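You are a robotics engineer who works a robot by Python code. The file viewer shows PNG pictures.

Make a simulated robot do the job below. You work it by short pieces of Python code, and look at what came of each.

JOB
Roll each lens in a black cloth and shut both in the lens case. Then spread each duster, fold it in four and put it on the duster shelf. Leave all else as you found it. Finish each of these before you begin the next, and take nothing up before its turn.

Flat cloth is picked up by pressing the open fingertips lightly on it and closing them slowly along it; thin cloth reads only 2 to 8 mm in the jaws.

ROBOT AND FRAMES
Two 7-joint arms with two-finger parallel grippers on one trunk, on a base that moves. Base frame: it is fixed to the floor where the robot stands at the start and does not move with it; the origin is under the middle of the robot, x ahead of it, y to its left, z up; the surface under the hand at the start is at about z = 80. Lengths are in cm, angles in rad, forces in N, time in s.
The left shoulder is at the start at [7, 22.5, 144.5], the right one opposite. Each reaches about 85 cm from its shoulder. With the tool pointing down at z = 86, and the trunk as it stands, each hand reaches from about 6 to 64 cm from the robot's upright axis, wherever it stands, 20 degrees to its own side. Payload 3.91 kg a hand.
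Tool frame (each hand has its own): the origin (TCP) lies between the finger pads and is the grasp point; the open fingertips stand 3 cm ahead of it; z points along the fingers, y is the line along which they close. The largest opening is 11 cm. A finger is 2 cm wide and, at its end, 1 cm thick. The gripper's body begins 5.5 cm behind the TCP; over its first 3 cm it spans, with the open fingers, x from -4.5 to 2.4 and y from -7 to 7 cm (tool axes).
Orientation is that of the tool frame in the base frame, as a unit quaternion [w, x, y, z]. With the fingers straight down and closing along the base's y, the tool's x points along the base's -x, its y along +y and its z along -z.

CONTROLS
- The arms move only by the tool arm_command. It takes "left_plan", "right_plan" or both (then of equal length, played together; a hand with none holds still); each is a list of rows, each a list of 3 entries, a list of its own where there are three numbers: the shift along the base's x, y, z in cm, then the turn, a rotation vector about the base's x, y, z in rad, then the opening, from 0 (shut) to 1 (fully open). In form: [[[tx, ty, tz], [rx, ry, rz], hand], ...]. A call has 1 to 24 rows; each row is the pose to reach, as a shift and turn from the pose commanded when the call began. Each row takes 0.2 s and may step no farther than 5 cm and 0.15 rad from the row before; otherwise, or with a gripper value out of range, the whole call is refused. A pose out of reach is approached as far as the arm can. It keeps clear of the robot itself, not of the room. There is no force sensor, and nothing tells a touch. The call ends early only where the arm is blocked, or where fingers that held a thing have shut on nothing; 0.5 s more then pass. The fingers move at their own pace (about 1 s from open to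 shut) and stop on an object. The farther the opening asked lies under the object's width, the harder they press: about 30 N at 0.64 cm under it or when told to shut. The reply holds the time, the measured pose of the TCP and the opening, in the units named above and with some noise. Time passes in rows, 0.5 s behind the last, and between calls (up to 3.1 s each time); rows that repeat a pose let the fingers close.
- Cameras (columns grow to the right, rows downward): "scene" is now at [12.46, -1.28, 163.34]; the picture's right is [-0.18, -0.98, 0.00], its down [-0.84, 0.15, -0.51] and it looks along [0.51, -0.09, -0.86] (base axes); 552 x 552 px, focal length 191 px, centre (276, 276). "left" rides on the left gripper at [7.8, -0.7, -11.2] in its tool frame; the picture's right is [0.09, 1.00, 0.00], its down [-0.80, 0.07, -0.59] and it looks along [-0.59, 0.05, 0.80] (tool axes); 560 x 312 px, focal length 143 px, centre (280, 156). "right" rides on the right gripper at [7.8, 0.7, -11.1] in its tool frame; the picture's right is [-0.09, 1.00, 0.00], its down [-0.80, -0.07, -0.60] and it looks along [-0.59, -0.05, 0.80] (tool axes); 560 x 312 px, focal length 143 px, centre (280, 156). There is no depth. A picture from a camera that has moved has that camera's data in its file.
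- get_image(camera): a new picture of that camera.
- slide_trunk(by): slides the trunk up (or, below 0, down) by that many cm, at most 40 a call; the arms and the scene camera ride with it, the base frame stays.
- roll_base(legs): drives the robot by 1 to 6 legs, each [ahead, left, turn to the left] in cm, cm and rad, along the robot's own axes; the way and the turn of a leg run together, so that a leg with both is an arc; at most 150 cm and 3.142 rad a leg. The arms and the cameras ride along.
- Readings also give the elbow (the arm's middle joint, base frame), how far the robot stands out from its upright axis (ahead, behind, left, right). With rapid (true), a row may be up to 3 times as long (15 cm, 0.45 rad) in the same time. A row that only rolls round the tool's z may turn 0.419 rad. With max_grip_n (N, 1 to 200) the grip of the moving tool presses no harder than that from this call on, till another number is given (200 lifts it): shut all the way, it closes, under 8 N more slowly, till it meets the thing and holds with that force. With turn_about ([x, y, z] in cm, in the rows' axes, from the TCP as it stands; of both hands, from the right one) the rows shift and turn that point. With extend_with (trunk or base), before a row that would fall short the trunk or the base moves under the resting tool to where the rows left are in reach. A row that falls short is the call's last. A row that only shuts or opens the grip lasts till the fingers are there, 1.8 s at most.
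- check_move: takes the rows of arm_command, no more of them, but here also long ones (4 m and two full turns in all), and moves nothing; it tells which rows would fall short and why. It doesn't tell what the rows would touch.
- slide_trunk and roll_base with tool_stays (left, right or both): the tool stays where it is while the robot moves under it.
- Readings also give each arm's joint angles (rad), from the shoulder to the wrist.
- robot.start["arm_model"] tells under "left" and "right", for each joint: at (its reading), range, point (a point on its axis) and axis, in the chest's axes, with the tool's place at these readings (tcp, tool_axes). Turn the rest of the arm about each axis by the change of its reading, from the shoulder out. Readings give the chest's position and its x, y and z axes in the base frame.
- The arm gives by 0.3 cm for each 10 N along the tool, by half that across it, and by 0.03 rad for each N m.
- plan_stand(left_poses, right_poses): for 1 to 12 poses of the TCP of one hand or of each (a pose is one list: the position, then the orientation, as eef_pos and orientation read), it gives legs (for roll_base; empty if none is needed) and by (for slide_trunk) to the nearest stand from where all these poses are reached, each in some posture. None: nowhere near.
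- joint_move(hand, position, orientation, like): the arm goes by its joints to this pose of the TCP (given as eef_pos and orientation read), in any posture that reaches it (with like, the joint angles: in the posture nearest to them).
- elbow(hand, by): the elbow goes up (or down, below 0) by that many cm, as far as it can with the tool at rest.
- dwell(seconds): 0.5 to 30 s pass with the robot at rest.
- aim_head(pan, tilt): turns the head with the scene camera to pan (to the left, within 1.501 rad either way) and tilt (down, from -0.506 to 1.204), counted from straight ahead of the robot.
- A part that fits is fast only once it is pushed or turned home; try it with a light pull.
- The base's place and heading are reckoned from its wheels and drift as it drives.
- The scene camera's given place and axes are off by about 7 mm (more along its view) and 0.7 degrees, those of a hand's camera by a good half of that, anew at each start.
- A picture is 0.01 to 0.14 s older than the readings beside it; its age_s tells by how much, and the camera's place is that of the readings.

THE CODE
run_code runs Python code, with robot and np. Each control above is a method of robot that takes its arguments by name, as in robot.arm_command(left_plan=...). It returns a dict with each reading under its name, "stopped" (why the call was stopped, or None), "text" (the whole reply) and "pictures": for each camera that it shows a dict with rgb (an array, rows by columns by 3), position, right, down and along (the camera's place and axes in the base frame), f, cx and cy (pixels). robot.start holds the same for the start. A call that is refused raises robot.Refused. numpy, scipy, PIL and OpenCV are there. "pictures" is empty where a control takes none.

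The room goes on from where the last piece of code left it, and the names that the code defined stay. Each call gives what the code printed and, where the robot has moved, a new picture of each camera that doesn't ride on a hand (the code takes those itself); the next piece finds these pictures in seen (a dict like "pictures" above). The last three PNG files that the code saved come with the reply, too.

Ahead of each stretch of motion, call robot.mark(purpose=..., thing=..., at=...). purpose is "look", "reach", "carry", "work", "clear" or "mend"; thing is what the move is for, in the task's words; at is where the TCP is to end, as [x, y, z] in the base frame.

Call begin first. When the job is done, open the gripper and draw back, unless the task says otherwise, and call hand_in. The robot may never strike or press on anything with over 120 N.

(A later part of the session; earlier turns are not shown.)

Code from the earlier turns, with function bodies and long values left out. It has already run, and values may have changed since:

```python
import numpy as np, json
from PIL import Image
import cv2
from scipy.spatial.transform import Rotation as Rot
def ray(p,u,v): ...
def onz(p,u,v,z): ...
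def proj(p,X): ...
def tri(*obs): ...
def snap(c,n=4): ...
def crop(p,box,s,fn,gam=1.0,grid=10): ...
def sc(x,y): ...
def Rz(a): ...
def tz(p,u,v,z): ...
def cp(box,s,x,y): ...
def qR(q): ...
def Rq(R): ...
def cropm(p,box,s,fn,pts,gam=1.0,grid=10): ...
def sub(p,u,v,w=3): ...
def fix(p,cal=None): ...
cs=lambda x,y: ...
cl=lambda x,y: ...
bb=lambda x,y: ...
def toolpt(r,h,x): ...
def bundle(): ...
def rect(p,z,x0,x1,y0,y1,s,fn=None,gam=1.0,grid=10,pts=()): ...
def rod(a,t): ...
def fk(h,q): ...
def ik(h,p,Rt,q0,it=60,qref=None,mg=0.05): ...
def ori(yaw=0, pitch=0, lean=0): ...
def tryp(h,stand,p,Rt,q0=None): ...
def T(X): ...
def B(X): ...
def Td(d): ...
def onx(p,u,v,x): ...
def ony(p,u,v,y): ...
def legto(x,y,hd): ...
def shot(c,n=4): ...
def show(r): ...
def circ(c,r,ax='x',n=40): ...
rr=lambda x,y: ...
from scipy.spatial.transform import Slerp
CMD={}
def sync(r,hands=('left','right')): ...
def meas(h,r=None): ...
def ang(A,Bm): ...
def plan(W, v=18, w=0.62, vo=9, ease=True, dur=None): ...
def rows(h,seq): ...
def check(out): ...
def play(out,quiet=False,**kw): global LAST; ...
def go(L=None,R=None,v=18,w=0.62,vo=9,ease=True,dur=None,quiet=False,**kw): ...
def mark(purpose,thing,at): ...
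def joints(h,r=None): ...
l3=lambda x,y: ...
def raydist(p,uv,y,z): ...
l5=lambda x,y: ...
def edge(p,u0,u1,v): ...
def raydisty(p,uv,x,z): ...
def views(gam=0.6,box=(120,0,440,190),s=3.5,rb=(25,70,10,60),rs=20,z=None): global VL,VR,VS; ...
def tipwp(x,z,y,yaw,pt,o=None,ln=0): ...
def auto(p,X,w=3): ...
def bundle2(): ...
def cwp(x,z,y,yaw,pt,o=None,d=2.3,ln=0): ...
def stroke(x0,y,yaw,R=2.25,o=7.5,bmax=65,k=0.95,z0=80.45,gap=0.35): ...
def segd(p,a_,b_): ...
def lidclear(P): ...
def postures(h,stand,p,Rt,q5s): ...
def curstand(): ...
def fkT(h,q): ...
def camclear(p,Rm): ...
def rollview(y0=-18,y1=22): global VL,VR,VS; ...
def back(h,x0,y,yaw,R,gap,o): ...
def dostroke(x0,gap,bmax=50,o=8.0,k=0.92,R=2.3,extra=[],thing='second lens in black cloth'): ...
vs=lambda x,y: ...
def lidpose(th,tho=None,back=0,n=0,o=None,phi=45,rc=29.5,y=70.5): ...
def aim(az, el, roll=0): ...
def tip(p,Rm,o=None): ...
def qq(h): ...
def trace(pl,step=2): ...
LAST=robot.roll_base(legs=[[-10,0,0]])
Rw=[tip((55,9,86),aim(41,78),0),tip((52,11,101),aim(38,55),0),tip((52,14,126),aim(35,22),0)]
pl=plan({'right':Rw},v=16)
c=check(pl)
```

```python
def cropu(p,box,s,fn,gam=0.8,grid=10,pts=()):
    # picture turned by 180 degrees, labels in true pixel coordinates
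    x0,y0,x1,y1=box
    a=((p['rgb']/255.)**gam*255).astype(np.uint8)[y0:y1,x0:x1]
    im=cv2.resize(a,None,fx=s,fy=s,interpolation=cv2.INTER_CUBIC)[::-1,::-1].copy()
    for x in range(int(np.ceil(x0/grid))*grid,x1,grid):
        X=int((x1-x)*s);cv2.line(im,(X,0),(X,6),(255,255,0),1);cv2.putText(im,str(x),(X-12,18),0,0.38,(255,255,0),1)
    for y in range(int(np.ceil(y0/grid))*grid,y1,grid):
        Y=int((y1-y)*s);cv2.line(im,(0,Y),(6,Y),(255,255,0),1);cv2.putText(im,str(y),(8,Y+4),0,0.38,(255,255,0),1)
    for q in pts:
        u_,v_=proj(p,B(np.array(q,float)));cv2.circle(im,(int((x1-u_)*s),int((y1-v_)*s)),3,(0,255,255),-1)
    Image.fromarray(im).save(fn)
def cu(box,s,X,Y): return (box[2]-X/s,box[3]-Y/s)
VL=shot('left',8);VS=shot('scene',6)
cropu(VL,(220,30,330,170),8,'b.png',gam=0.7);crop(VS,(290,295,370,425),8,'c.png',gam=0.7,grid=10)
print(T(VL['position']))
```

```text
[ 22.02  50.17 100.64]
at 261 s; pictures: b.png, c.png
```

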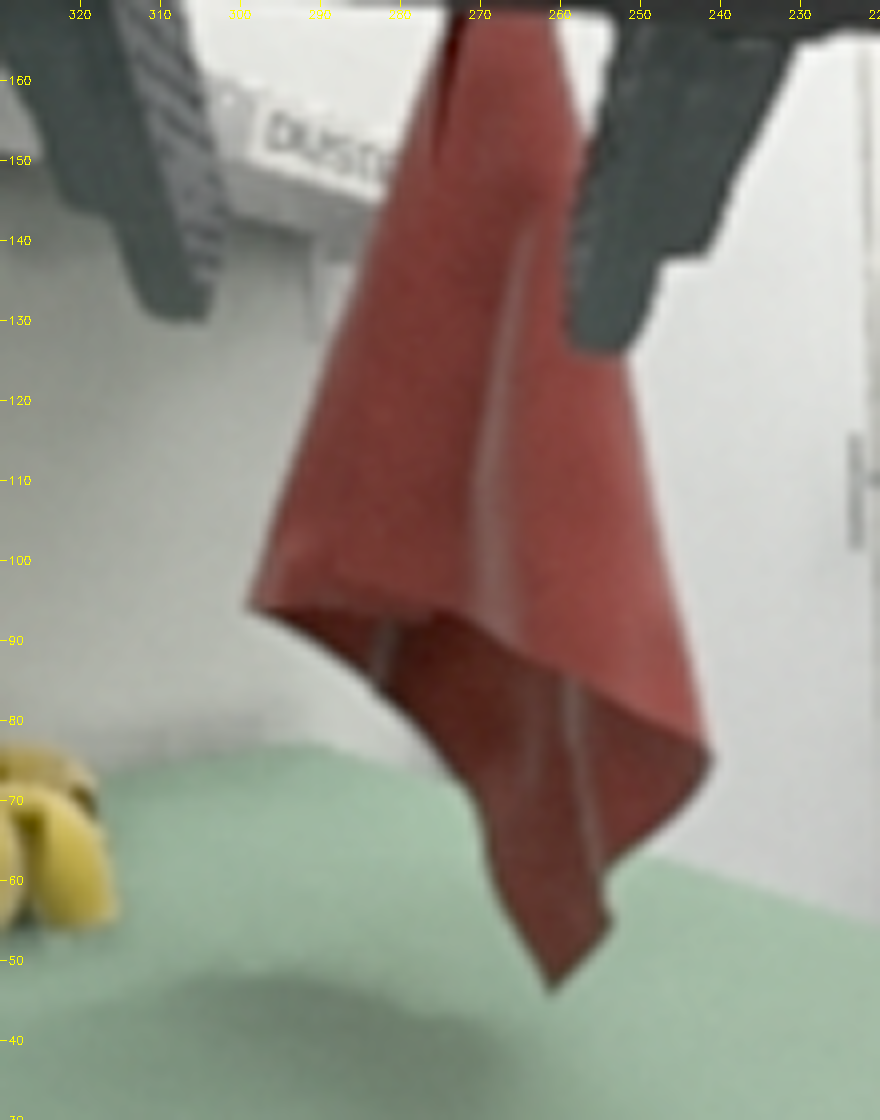

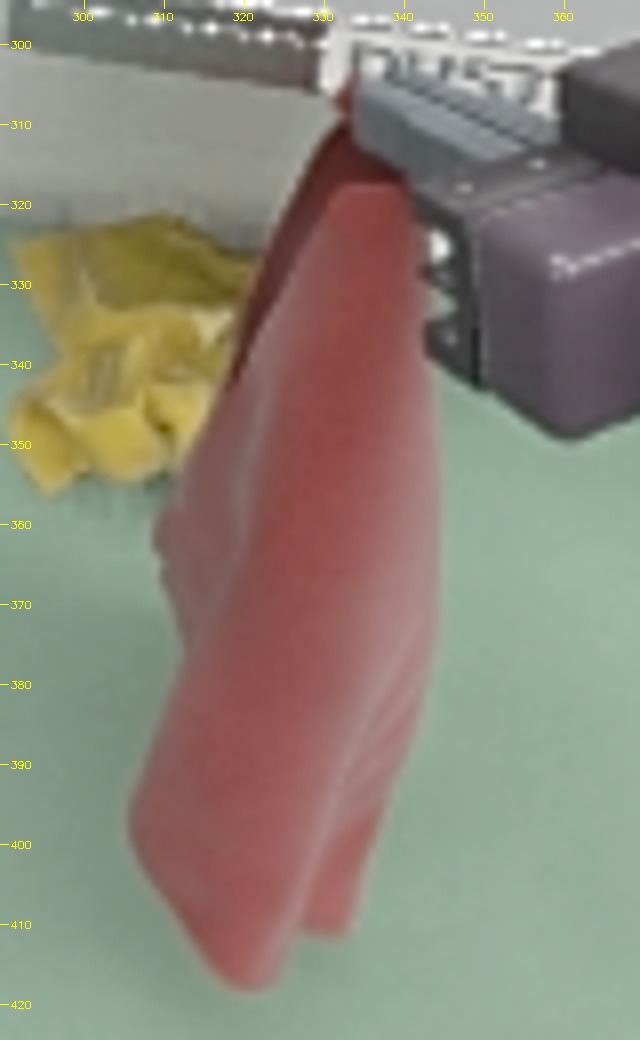

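```python
for nm,a,b in [('C',(299,94.5),(309,362)),('C2',(299,94.5),(309.5,366)),('D',(261,46),(332,411.5)),('D2',(261,46),(322,418)),('bulge',(241,75),(306,398)),('bulge2',(241,75),(322,418)),('kink',(274,93),(313,377))]:
    X,e=tri((VL,*a),(VS,*b));print(nm,T(X),e,'dist from tip %.1f'%np.linalg.norm(T(X)-[52,14,126]))
print(LAST['time_s'])
```

```text
C [56.77 19.22 94.35] [array([-0.6, -0.4]), array([-0.3, -0.6])] dist from tip 32.4
C2 [55.9  19.27 94.2 ] [array([-2.4, -1.4]), array([-1.2, -2.2])] dist from tip 32.5
D [48.54  9.49 82.08] [array([-2.3, -1.4]), array([-0.8, -2.4])] dist from tip 44.3
D2 [45.55 13.12 83.69] [array([-4.3, -2.6]), array([-1.3, -4.2])] dist from tip 42.8
bulge [41.67 17.76 93.86] [array([11.,  7.]), array([ 2. , 10.9])] dist from tip 34.0
bulge2 [41.06 13.44 91.98] [array([-0., -0.]), array([-0., -0.])] dist from tip 35.7
kink [50.14 16.86 95.3 ] [array([2.3, 1.4]), array([1. , 2.3])] dist from tip 30.9
255.9
at 261 s; pictures: none, as the robot has not moved
```

```python
Rw=[tip((49,10,127.5),aim(102,24),0)]
Lw=[tip((44,31,99.5),aim(-72,20),3.5)]
pl=plan({'right':Rw,'left':Lw},v=12,w=0.5)
c=check(pl);print(c,len(pl['left']))
print([ (s[0]-19*s[1][:,2]).round(0).tolist() for s in pl['right']][::3])
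if c.startswith('every'):
    mark('reach','red duster second corner',Lw[-1][0])
    play(pl)
```

```text
every row is in reach 14
[[36.0, 2.0, 134.0], [39.0, -3.0, 135.0], [43.0, -6.0, 135.0], [48.0, -9.0, 136.0], [53.0, -10.0, 136.0]]
right [ 49.49   7.25 128.72] err [-0.08 -0.07 -0.  ] aerr 0.005 w 0.19 q [ 1.29  0.86 -0.92  1.59 -1.33  0.81  0.75] elb [ 27.44 -27.1  130.6 ]
left [ 43.12  33.58 100.58] err [-0.01 -0.1   0.05] aerr 0.003 w 3.46 q [-0.14  0.66  0.04  1.78 -1.19  0.24  0.3 ] elb [  6.19  58.05 111.3 ]
t 265.4 chest 135.05 rows 14
at 265 s; pictures: scene
```

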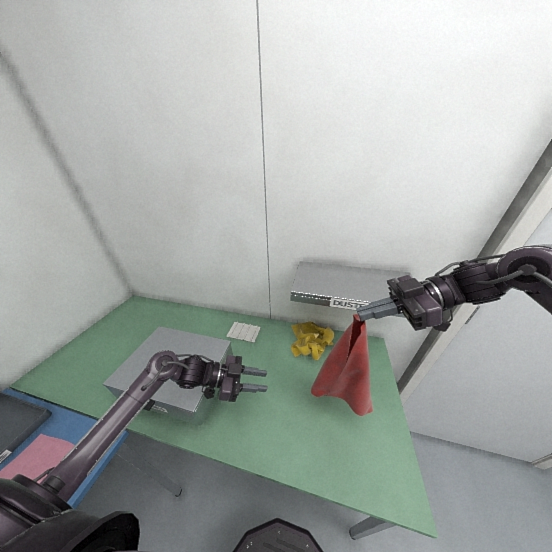

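```python
VL=shot('left',8);VS=shot('scene',6)
cropu(VL,(190,0,370,175),6,'b.png',gam=0.7);crop(VS,(280,295,400,445),7,'c.png',gam=0.7,grid=10)
print(T(VL['position']))
```

```text
[37.9  46.68 97.16]
at 268 s; pictures: b.png, c.png
```

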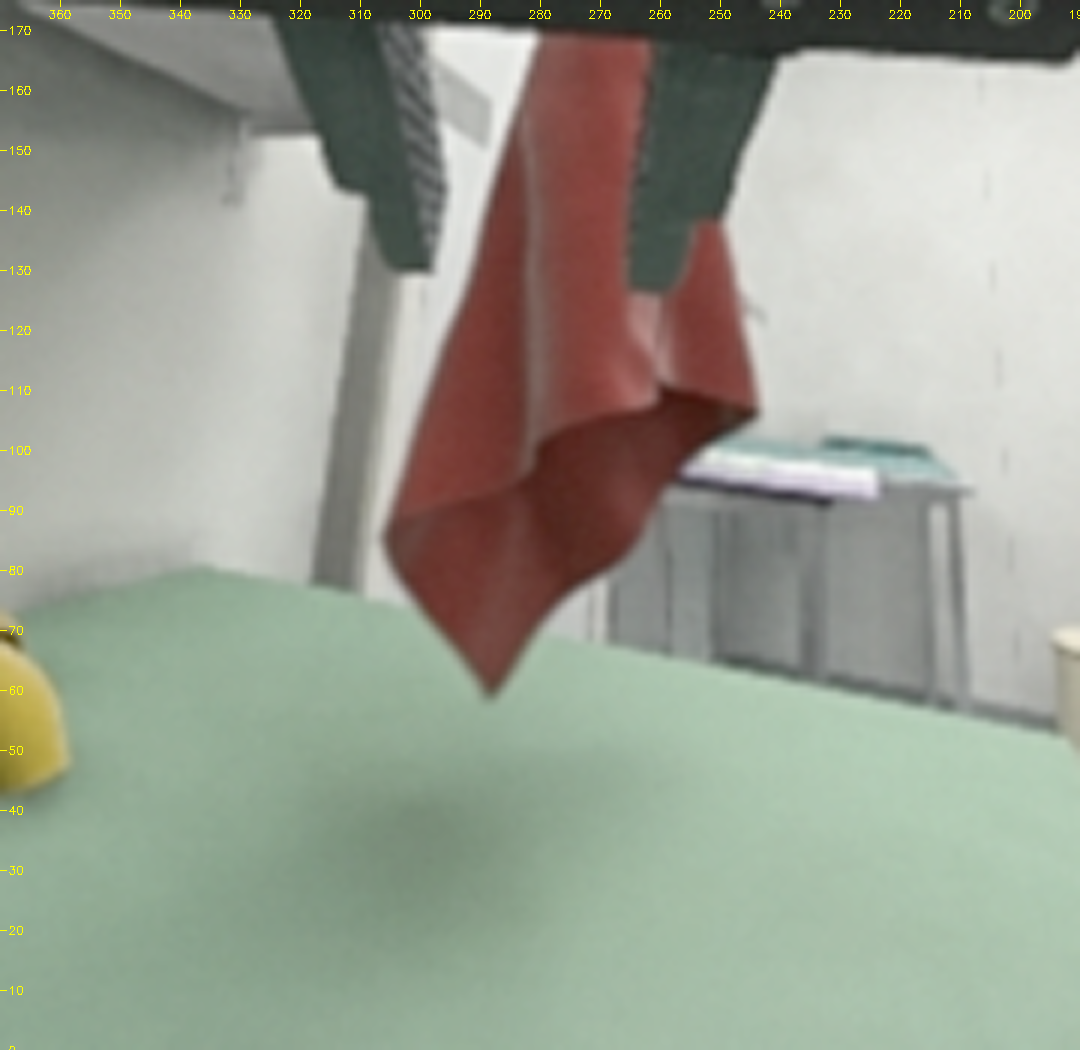

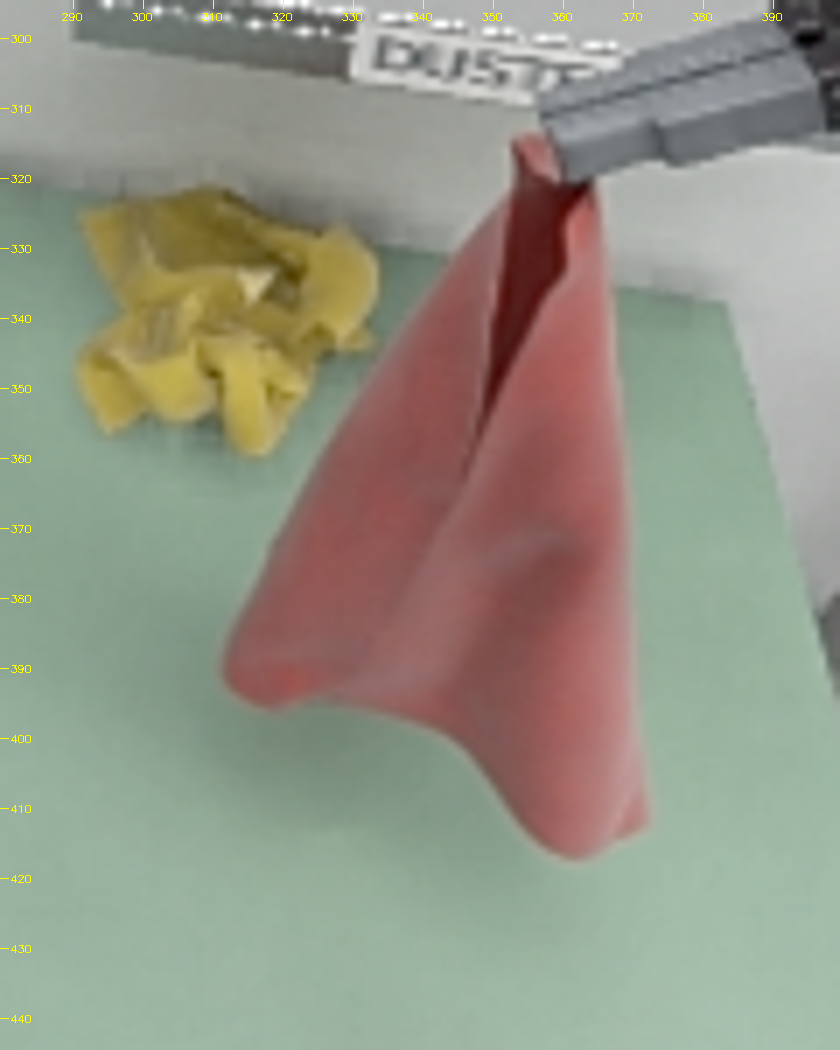

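```python
VL=shot('left',10);VS=shot('scene',10);VR=shot('right',4)
cropu(VL,(230,50,320,140),12,'b.png',gam=0.7);crop(VS,(300,305,385,425),9,'c.png',gam=0.9,grid=10);cropu(VR,(180,0,380,170),5,'a.png',gam=0.7)
for nm,a,b in [('seam',(260,110),(328,394)),('bulgeL',(281,100),(312,391)),('bulgeR',(243.5,106),(360,417)),('D',(288,58),(372.5,412))]:
    X,e=tri((VL,*a),(VS,*b));print(nm,T(X),e,'dist from tip %.1f'%np.linalg.norm(T(X)-[49,10,127.5]))
```

```text
seam [45.66 12.4  96.69] [array([1.1, 0.6]), array([0.1, 1.1])] dist from tip 31.1
bulgeL [47.86 17.27 94.01] [array([-3.2, -2. ]), array([-0.4, -2.7])] dist from tip 34.3
bulgeR [42.54  3.53 95.73] [array([-0.3, -0.2]), array([-0. , -0.4])] dist from tip 33.1
D [55.74 -5.4  77.9 ] [array([-6.4, -4. ]), array([-1.9, -7.8])] dist from tip 52.4
at 268 s; pictures: b.png, c.png, a.png
```

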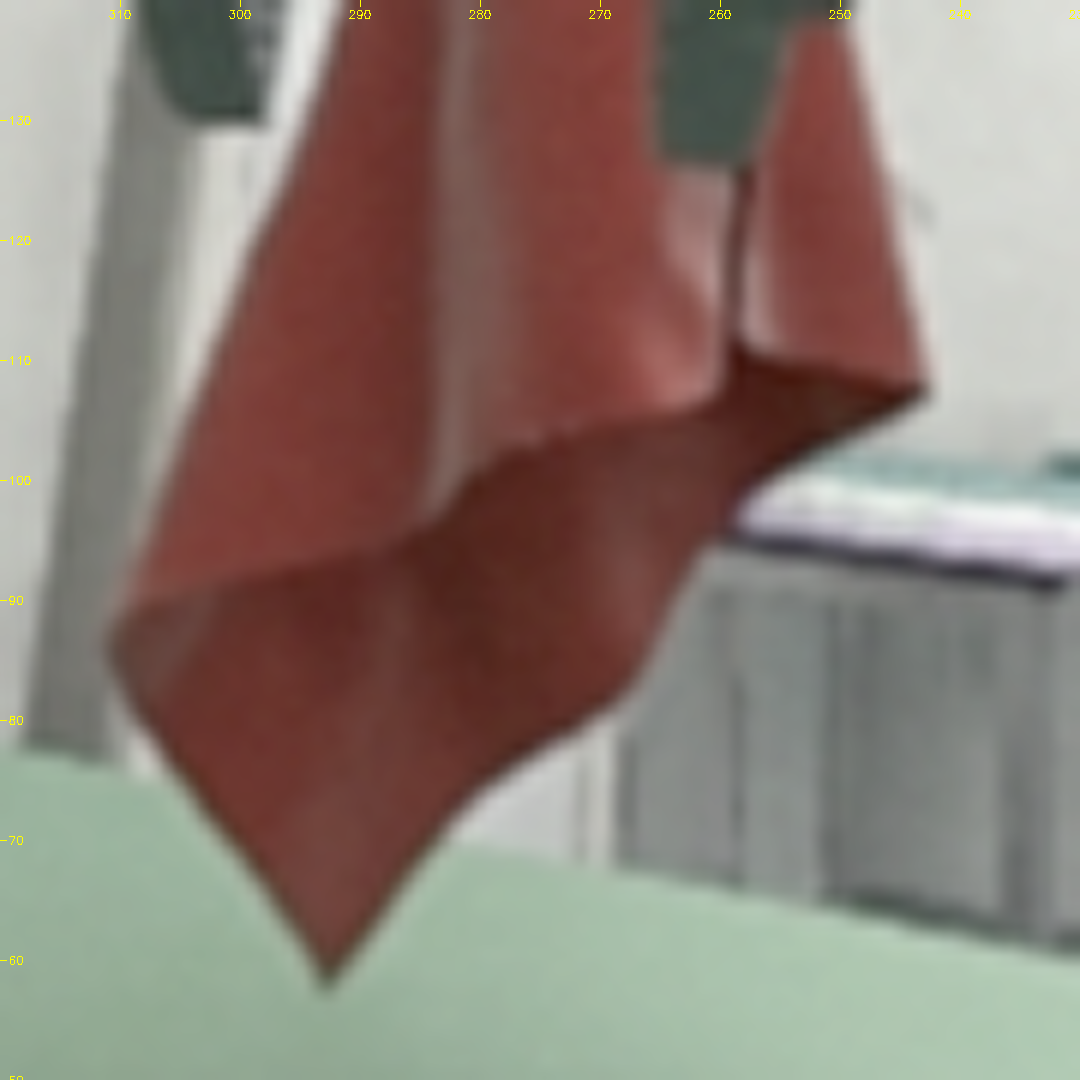

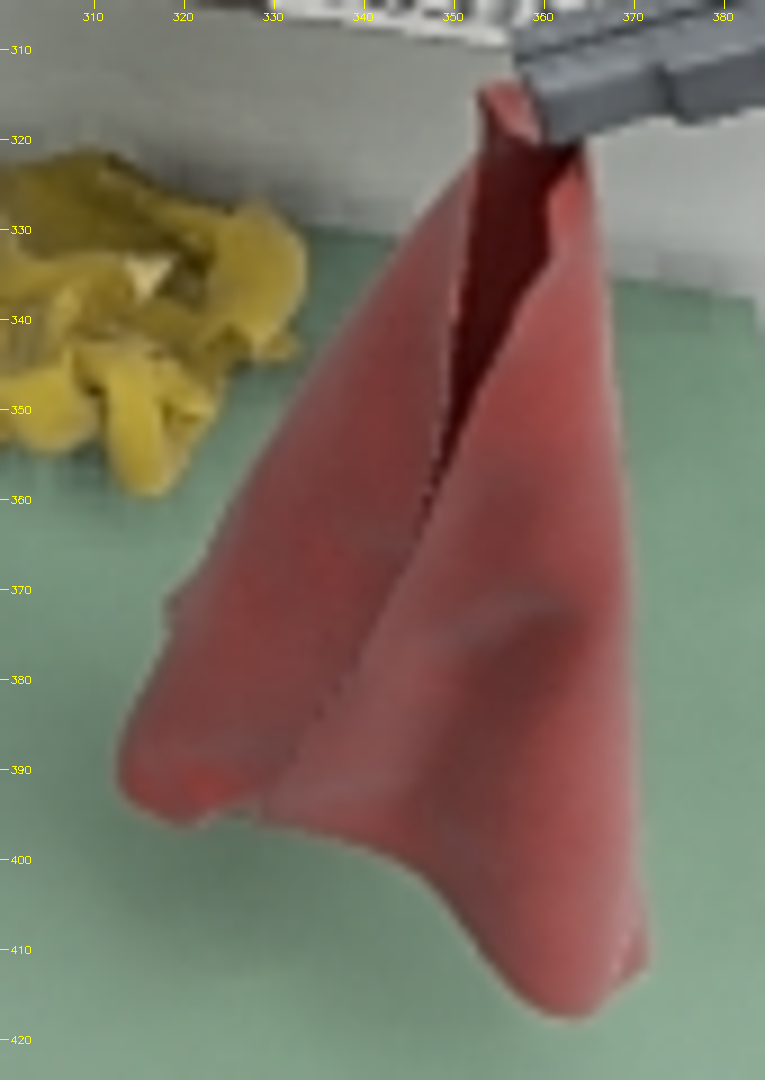

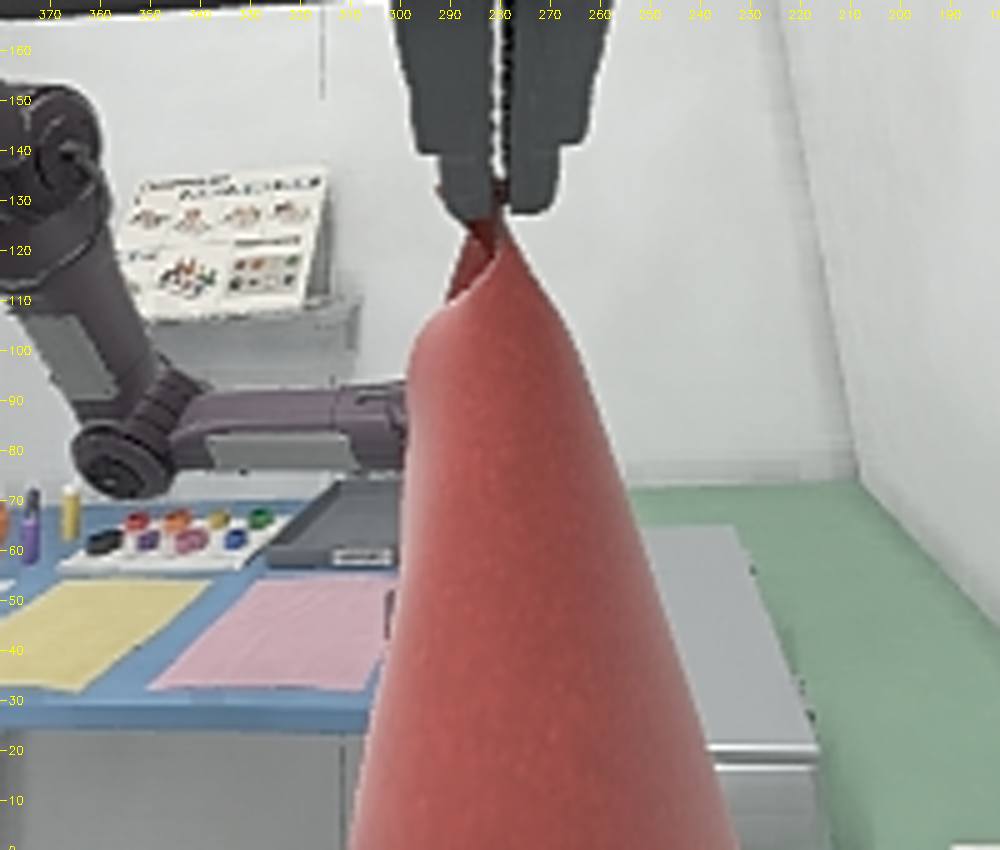

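```python
LAST=robot.dwell(seconds=3)
VL=shot('left',6);VS=shot('scene',6)
cropu(VL,(230,80,300,140),16,'b.png',gam=0.7);crop(VS,(305,360,375,425),15,'c.png',gam=1.0,grid=10)
```

```text
at 271 s; pictures: scene, b.png, c.png
```

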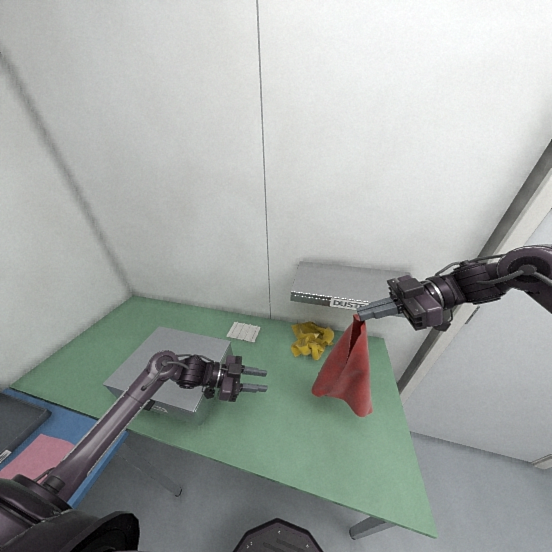

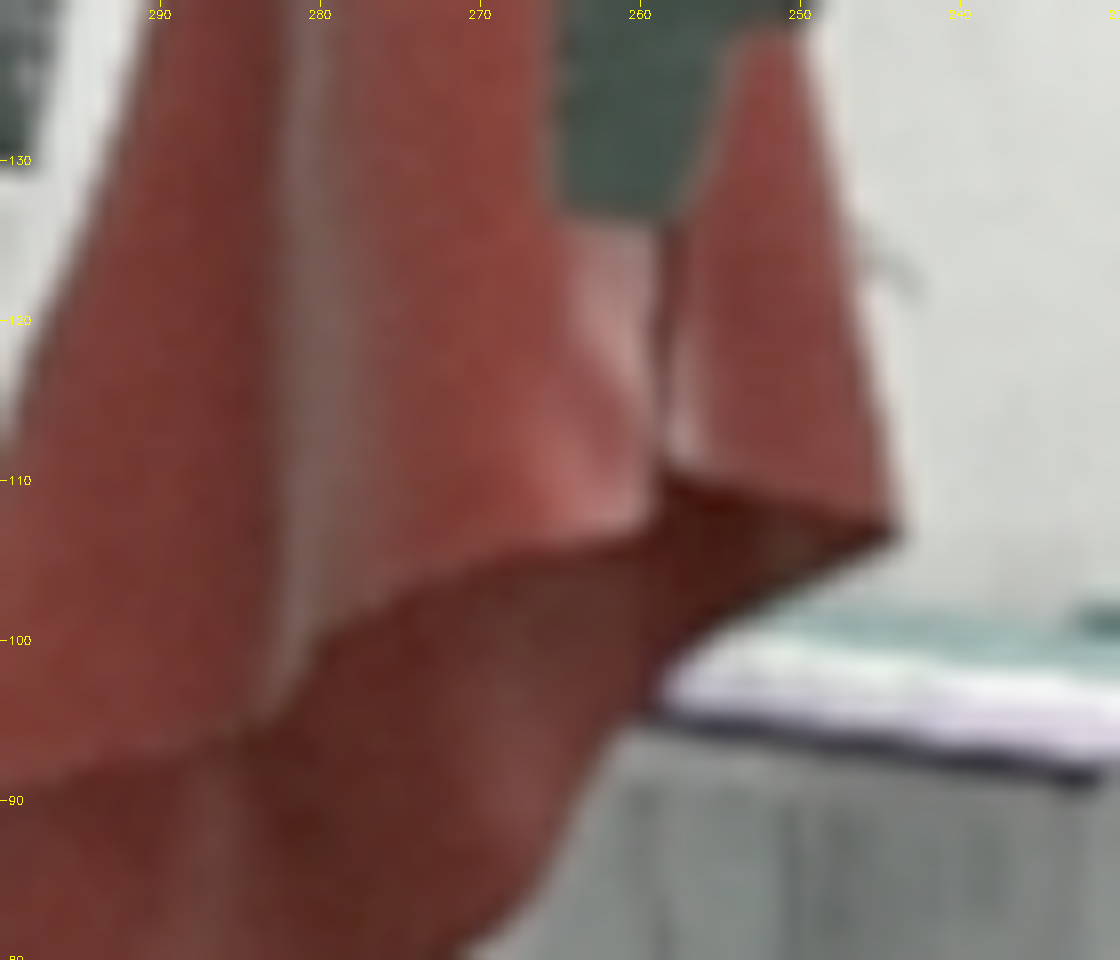

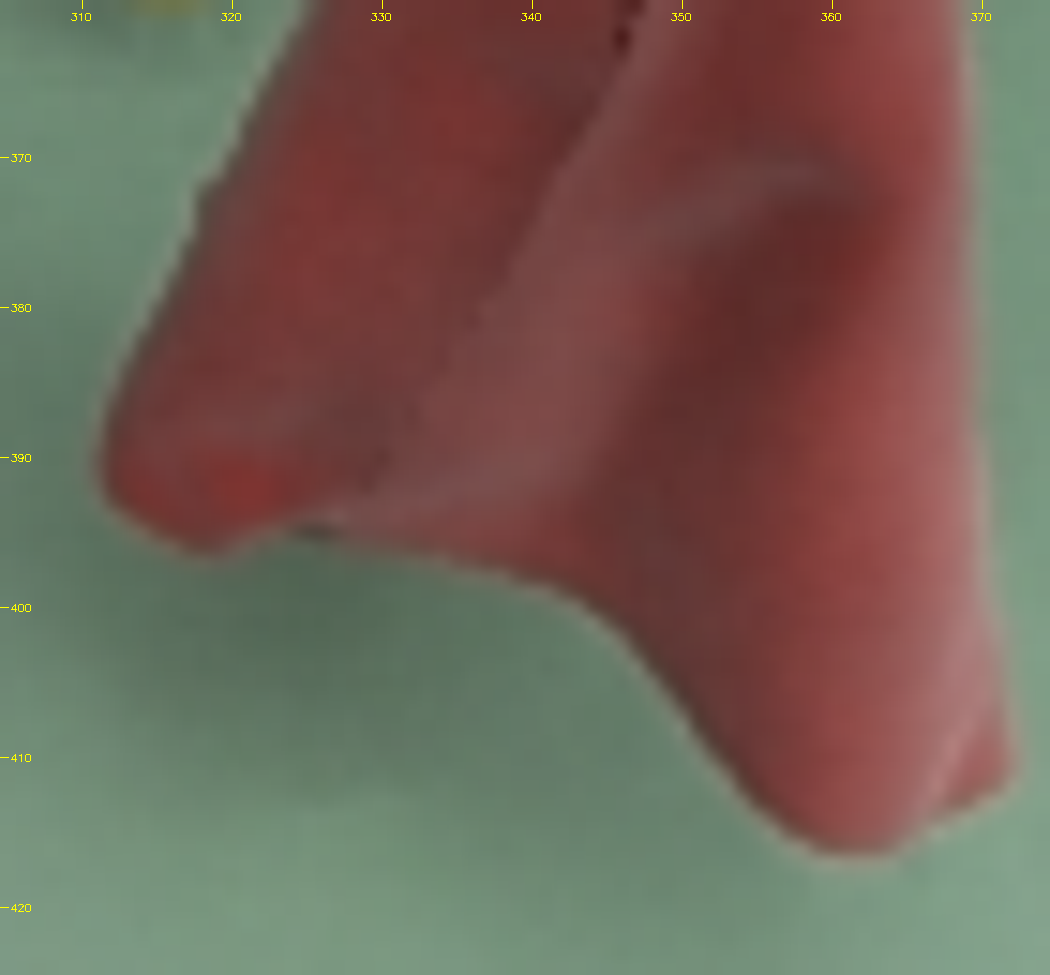

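```python
X,e=tri((VL,258.3,111.3),(VS,326,394.5));C1=T(X);print(C1,e,np.linalg.norm(C1-[49,10,127.5]))
for nm,a,b in [('Rmid',(253,109.5),(343,399)),('Lb',(271,105),(312,393))]:
    X,e=tri((VL,*a),(VS,*b));print(nm,T(X),e)
Rg=aim(-72,18);zt=Rg[:,2];yt=Rg[:,1];print(zt,yt)
pre=C1+[0,0,1.5]-0.9*yt-5.5*zt
pl=plan({'left':[tip(pre,Rg,3.0)]},v=12)
c=check(pl);print(c)
if c.startswith('every'):
    mark('reach','red duster second corner',C1)
    play(pl)
    VL=shot('left',5);VS=shot('scene',5)
    cropu(VL,(220,60,340,175),9,'b.png',gam=0.7,pts=[C1]);crop(VS,(280,350,380,430),11,'c.png',gam=0.9,grid=10)
```

```text
[45.18 13.01 97.03] [array([1.2, 0.7]), array([0.1, 1.2])] 30.860600999851407
Rmid [45.    8.1  96.75] [array([1.8, 1.1]), array([0.2, 2.2])]
Lb [46.21 17.15 95.32] [array([-1.7, -1. ]), array([-0.1, -1.4])]
[ 0.29 -0.9  -0.31] [0.95 0.31 0.  ]
every row is in reach
left [ 41.85  20.36 101.14] err [ 0.03 -0.06 -0.01] aerr 0.006 w 3.07 q [-0.11  0.45 -0.19  1.91 -1.03 -0.02  0.33] elb [  6.5   52.45 107.9 ]
t 273.5 chest 135.04 rows 8
at 274 s; pictures: scene, b.png, c.png
```

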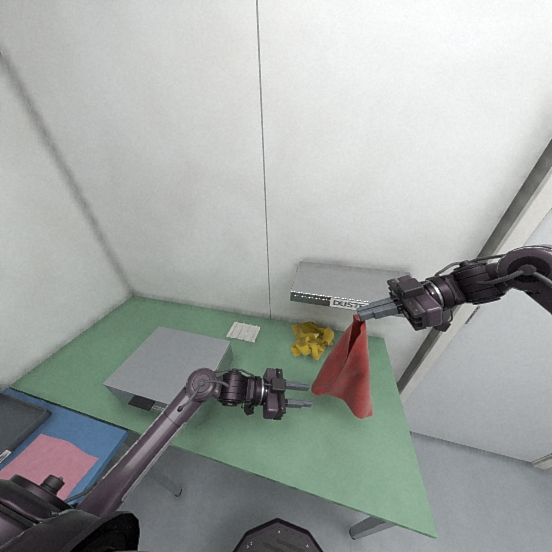

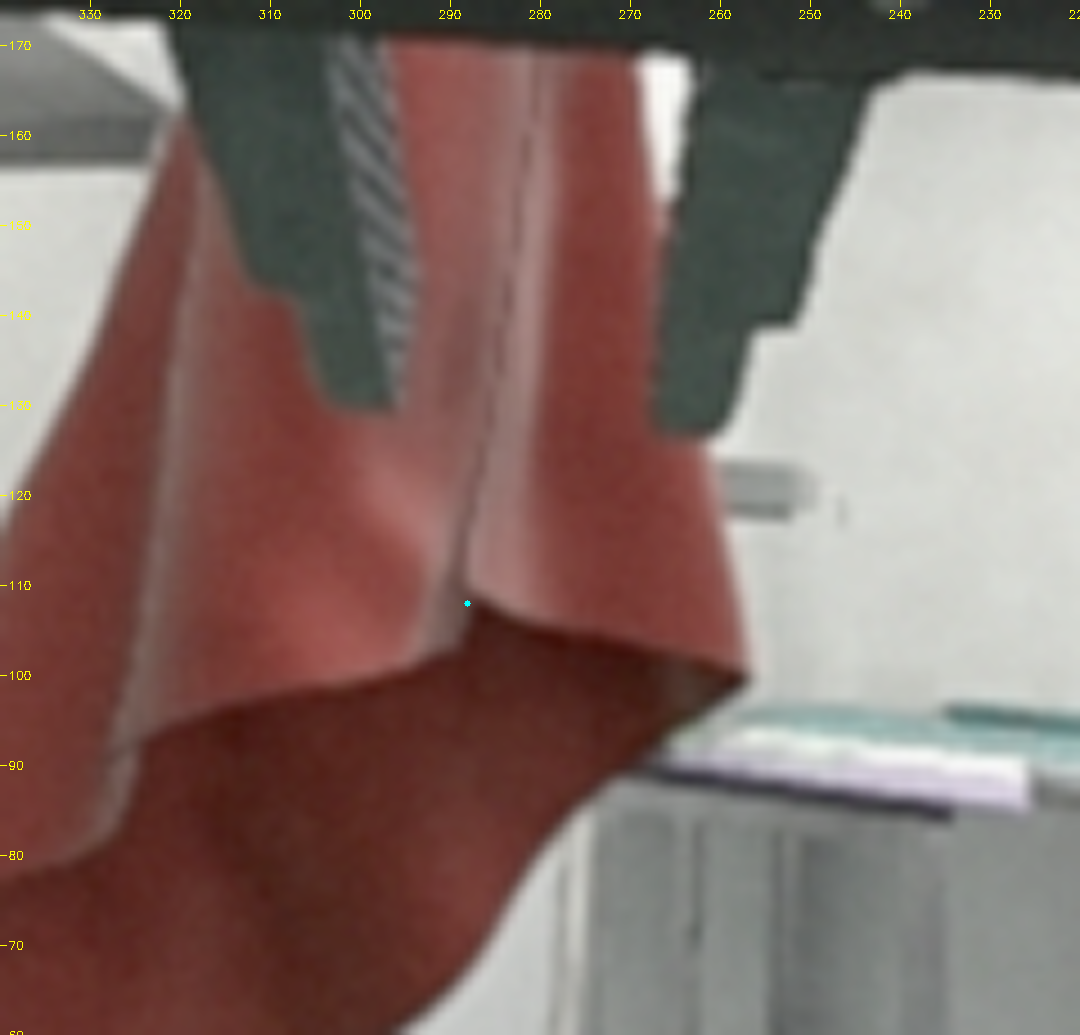

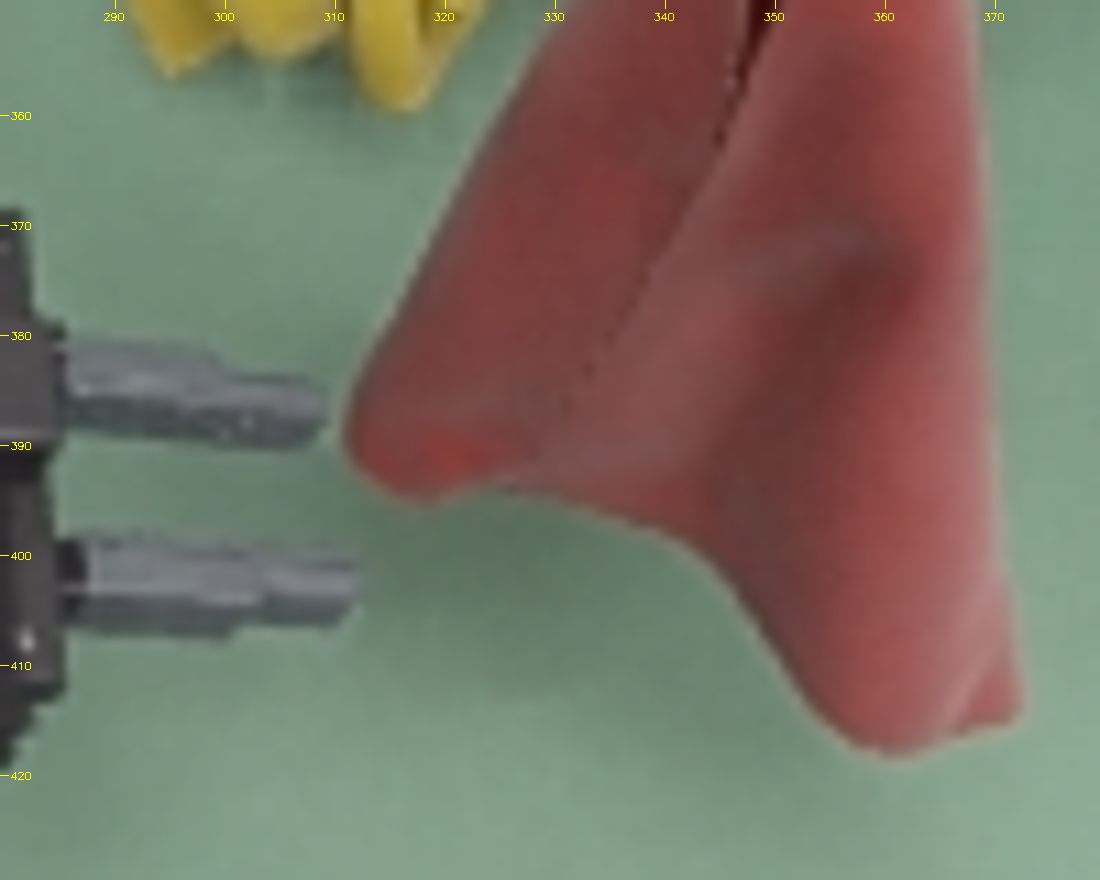

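```python
fin=C1+[0,0,1.7]-0.8*yt+2.6*zt
mark('reach','red duster second corner',fin-3*zt)
go(L=[tip(fin,Rg,3.0)],v=5)
VL=shot('left',4);VS=shot('scene',4)
cropu(VL,(220,70,340,180),9,'b.png',gam=0.7,pts=[C1]);crop(VS,(290,350,390,430),11,'c.png',gam=0.9,grid=10)
```

```text
left [44.35 13.04 98.83] err [ 0.05 -0.09 -0.02] aerr 0.006 w 3.07 q [ 0.01  0.29 -0.35  1.73 -0.94 -0.14  0.23] elb [  9.69  47.54 106.2 ]
t 276.1 chest 135.11 rows 11
at 277 s; pictures: scene, b.png, c.png
```

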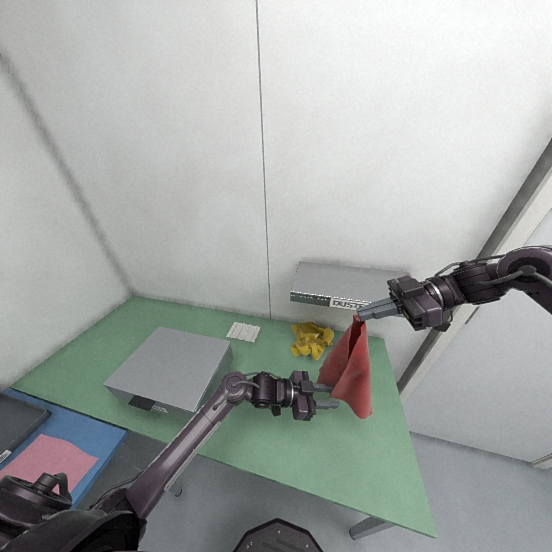

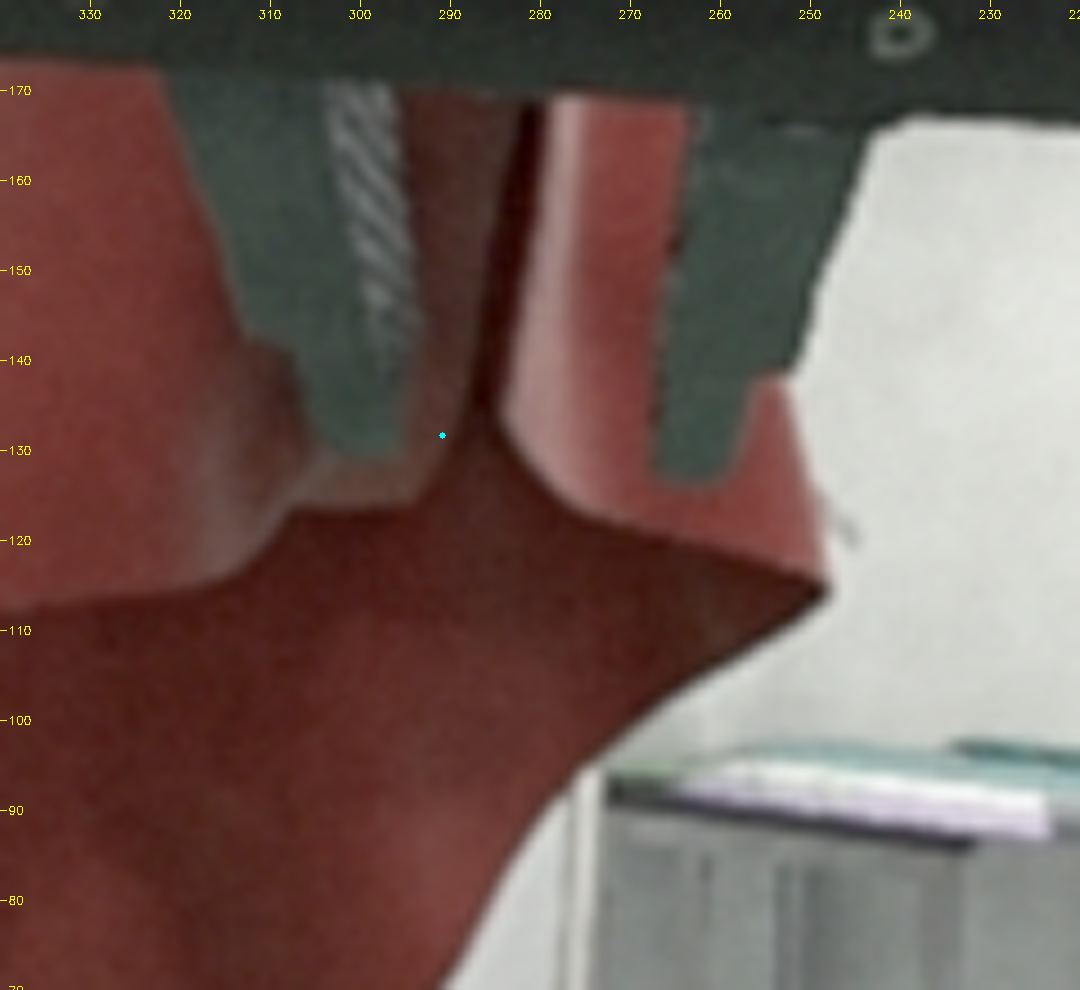

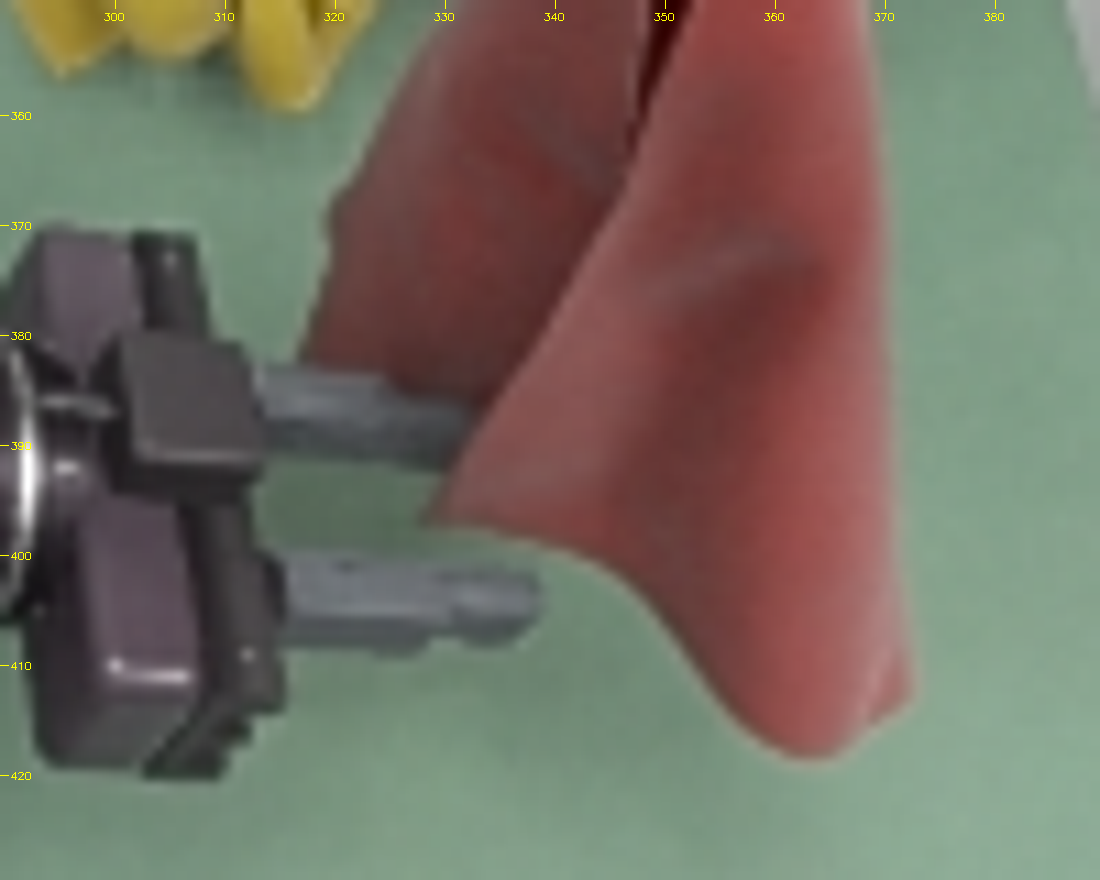

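```python
mark('work','red duster second corner',fin-3*zt-1.2*yt)
go(L=[tip(fin-1.2*yt-0.1*zt,Rg,0.0),(None,None,0.0)],dur=[1.2,0.4],ease=False,max_grip_n=30)
VL=shot('left',4);VS=shot('scene',4)
cropu(VL,(220,70,340,180),9,'b.png',gam=0.7);crop(VS,(290,350,390,430),11,'c.png',gam=0.9,grid=10)
```

```text
left [43.15 12.77 98.84] err [ 0.02 -0.07 -0.04] aerr 0.005 w 0.19 q [-0.02  0.29 -0.35  1.77 -0.93 -0.14  0.22] elb [  8.62  47.7  106.2 ]
t 278.3 chest 135.11 rows 8
at 279 s; pictures: scene, b.png, c.png
```

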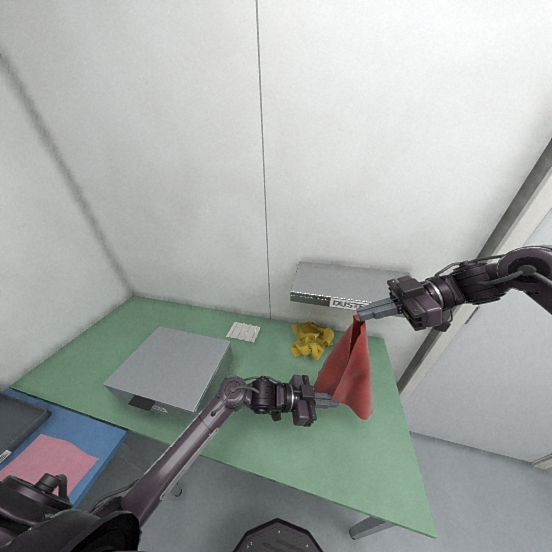

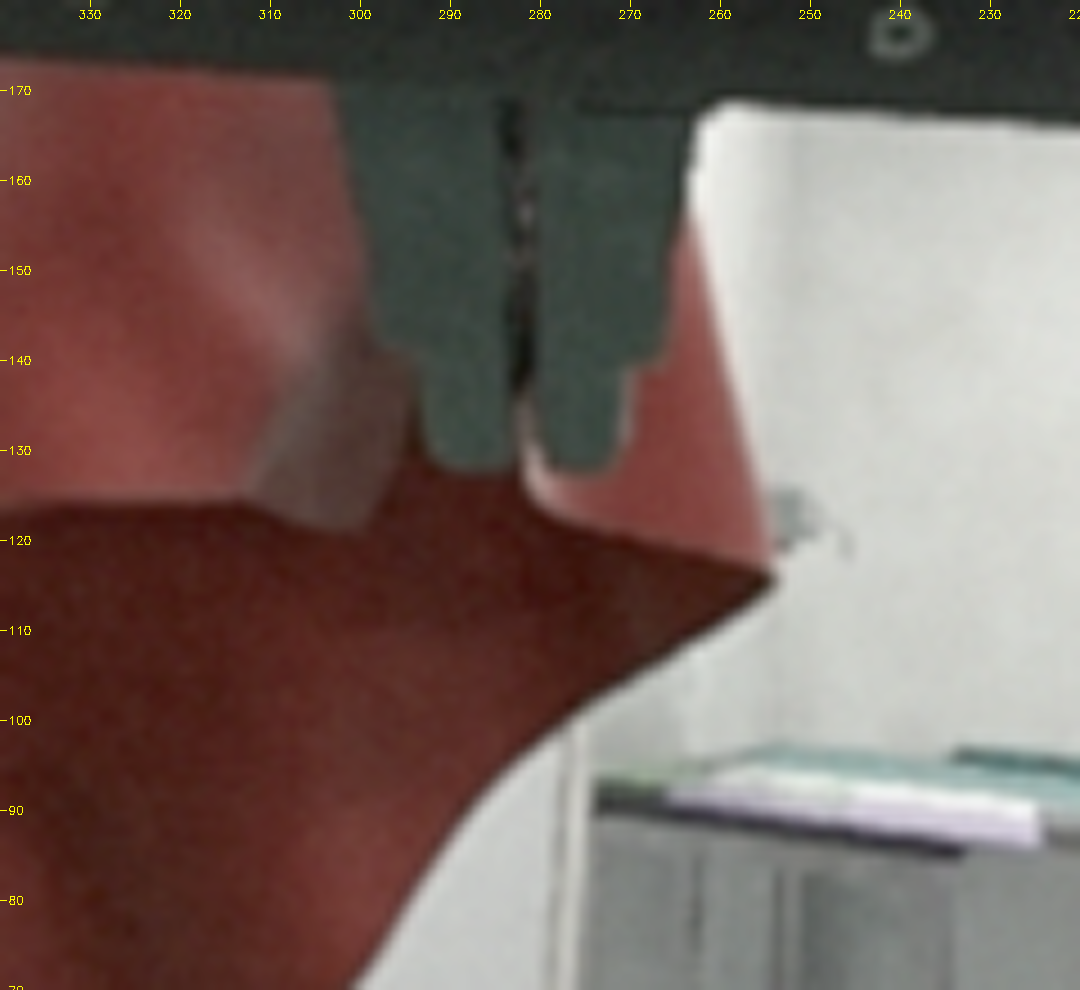

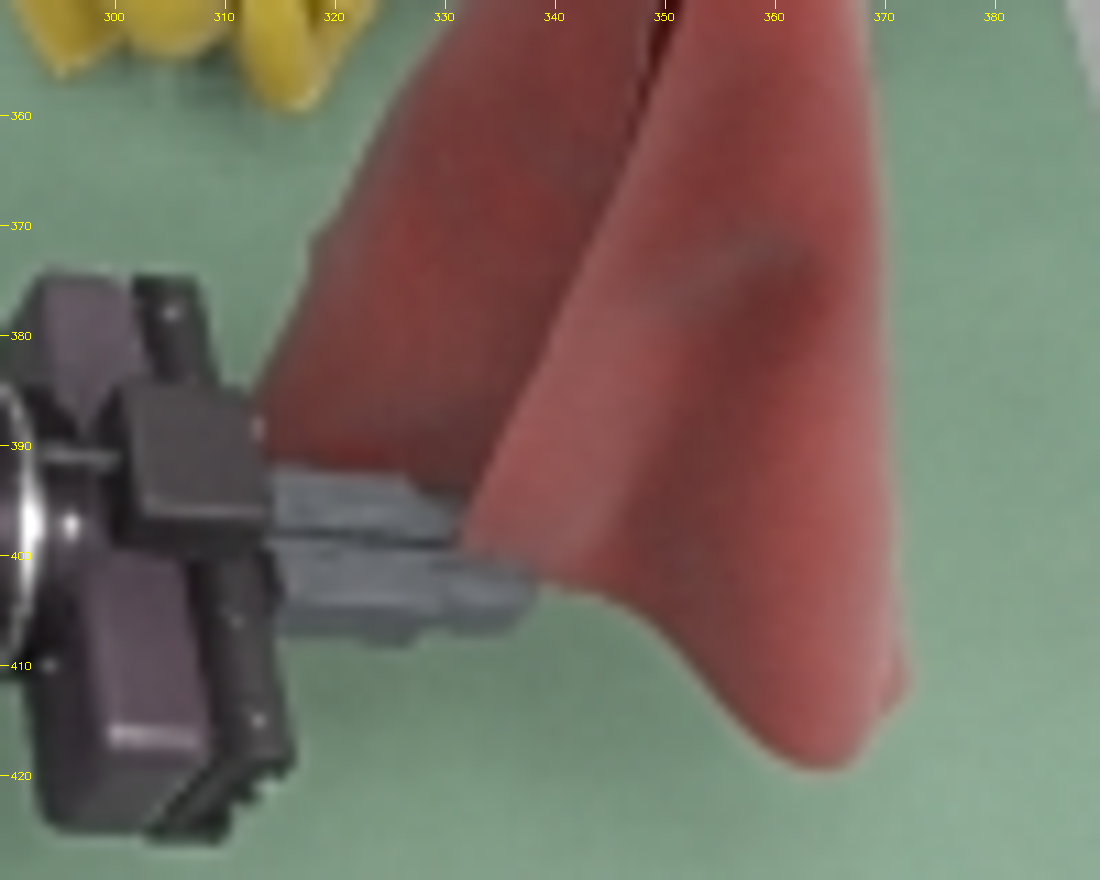

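```python
def slp(Ra,Rb,t): return Slerp([0,1],Rot.from_matrix([Ra,Rb]))(t).as_matrix()
RS=ori(-90,50)
Lw=[tip((48,26,108),slp(CMD['left'][1],RS,0.45),0),tip((58,32,120),RS,0)]
Rw=[tip((52,6,127),slp(CMD['right'][1],RS,0.45),0),tip((58,2.5,120),RS,0)]
pl=plan({'left':Lw,'right':Rw},v=14,w=0.6)
print(check(pl),len(pl['left']))
def tipd(pl): return np.array([np.linalg.norm((a[0]+3*a[1][:,2])-(b[0]+3*b[1][:,2])) for a,b in zip(pl['left'],pl['right'])])
print(tipd(pl).round(1))
print(np.array([s[1][:,2] for s in pl['right']])[::4].round(2),np.array([s[1][:,0] for s in pl['right']])[::4].round(2))
for azL,azR,pt in [(0,0,60),(-15,15,60),(-25,25,60),(-15,15,45)]:
    L2=Lw+[tip((44,32,99),ori(-90,50),0),tip((26.8,32,80.5),Rz(np.radians(azL))@ori(-90,pt),0)]
    R2=Rw+[tip((44,2.5,99),ori(-90,50),0),tip((26.8,2.5,80.5),Rz(np.radians(azR))@ori(-90,pt),0)]
    print(azL,pt,check(plan({'left':L2,'right':R2},v=14)))
```

```text
right hand would fall short: row 20, 21, 22, 23, 24 (row 20: joint 5, 7 at its end (1 is at the shoulder); short by 0.2 cm and 0.07 rad; another posture of the arm reaches the last pose; with extend_with the robot looks for a place from which the rows are in reach) 26
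[29.7 29.2 28.6 28.2 27.9 27.8 27.8 27.8 27.9 27.9 27.9 27.9 27.8 27.7 27.7 27.7 27.8 27.9 28.  28.2 28.4 28.7 28.9 29.2 29.4 29.5]
[[-0.17  0.9  -0.39]
 [ 0.09  0.96 -0.25]
 [ 0.38  0.91 -0.18]
 [ 0.65  0.74 -0.19]
 [ 0.82  0.5  -0.28]
 [ 0.86  0.24 -0.45]
 [ 0.78  0.02 -0.63]] [[ 0.05 -0.39 -0.92]
 [-0.28 -0.22 -0.93]
 [-0.54  0.06 -0.84]
 [-0.64  0.39 -0.66]
 [-0.57  0.7  -0.43]
 [-0.35  0.92 -0.19]
 [-0.03  1.   -0.01]]
0 60 right hand would fall short: row 12, 13, 14, 15 (row 12: joint 5, 7 at its end (1 is at the shoulder); short by 0.5 cm and 0.122 rad; another posture of the arm reaches the last pose; with extend_with the robot looks for a place from which the rows are in reach)
-15 60 left hand would fall short: row 24 (row 24: joint 3, 5, 6 at its end (1 is at the shoulder); short by 3.1 cm and 0.052 rad; another posture of the arm reaches the last pose; with extend_with the robot looks for a place from which the rows are in reach)
right hand would fall short: row 12, 13, 14, 15 (row 12: joint 5, 7 at its end (1 is at the shoulder); short by 0.6 cm and 0.122 rad; another posture of the arm reaches the last pose; with extend_with the robot looks for a place from which the rows are in reach)
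-25 60 left hand would fall short: row 19, 20, 21, 22, 23, 24 (row 19: joint 3 at its end (1 is at the shoulder); short by 2.6 cm and 0.035 rad; another posture of the arm reaches the last pose; with extend_with the robot looks for a place from which the rows are in reach)
right hand would fall short: row 12, 13, 14, 15 (row 12: joint 5, 7 at its end (1 is at the shoulder); short by 0.6 cm and 0.122 rad; another posture of the arm reaches the last pose; with extend_with the robot looks for a place from which the rows are in reach)
-15 45 left hand would fall short: row 20, 21, 22, 23, 24 (row 20: joint 3 at its end (1 is at the shoulder); short by 4.6 cm and 0.052 rad; another posture of the arm reaches the last pose; with extend_with the robot looks for a place from which the rows are in reach)
right hand would fall short: row 13, 14, 15 (row 13: joint 5, 7 at its end (1 is at the shoulder); short by 1.3 cm and 0.279 rad; another posture of the arm reaches the last pose; with extend_with the robot looks for a place from which the rows are in reach)
at 281 s; pictures: scene
```

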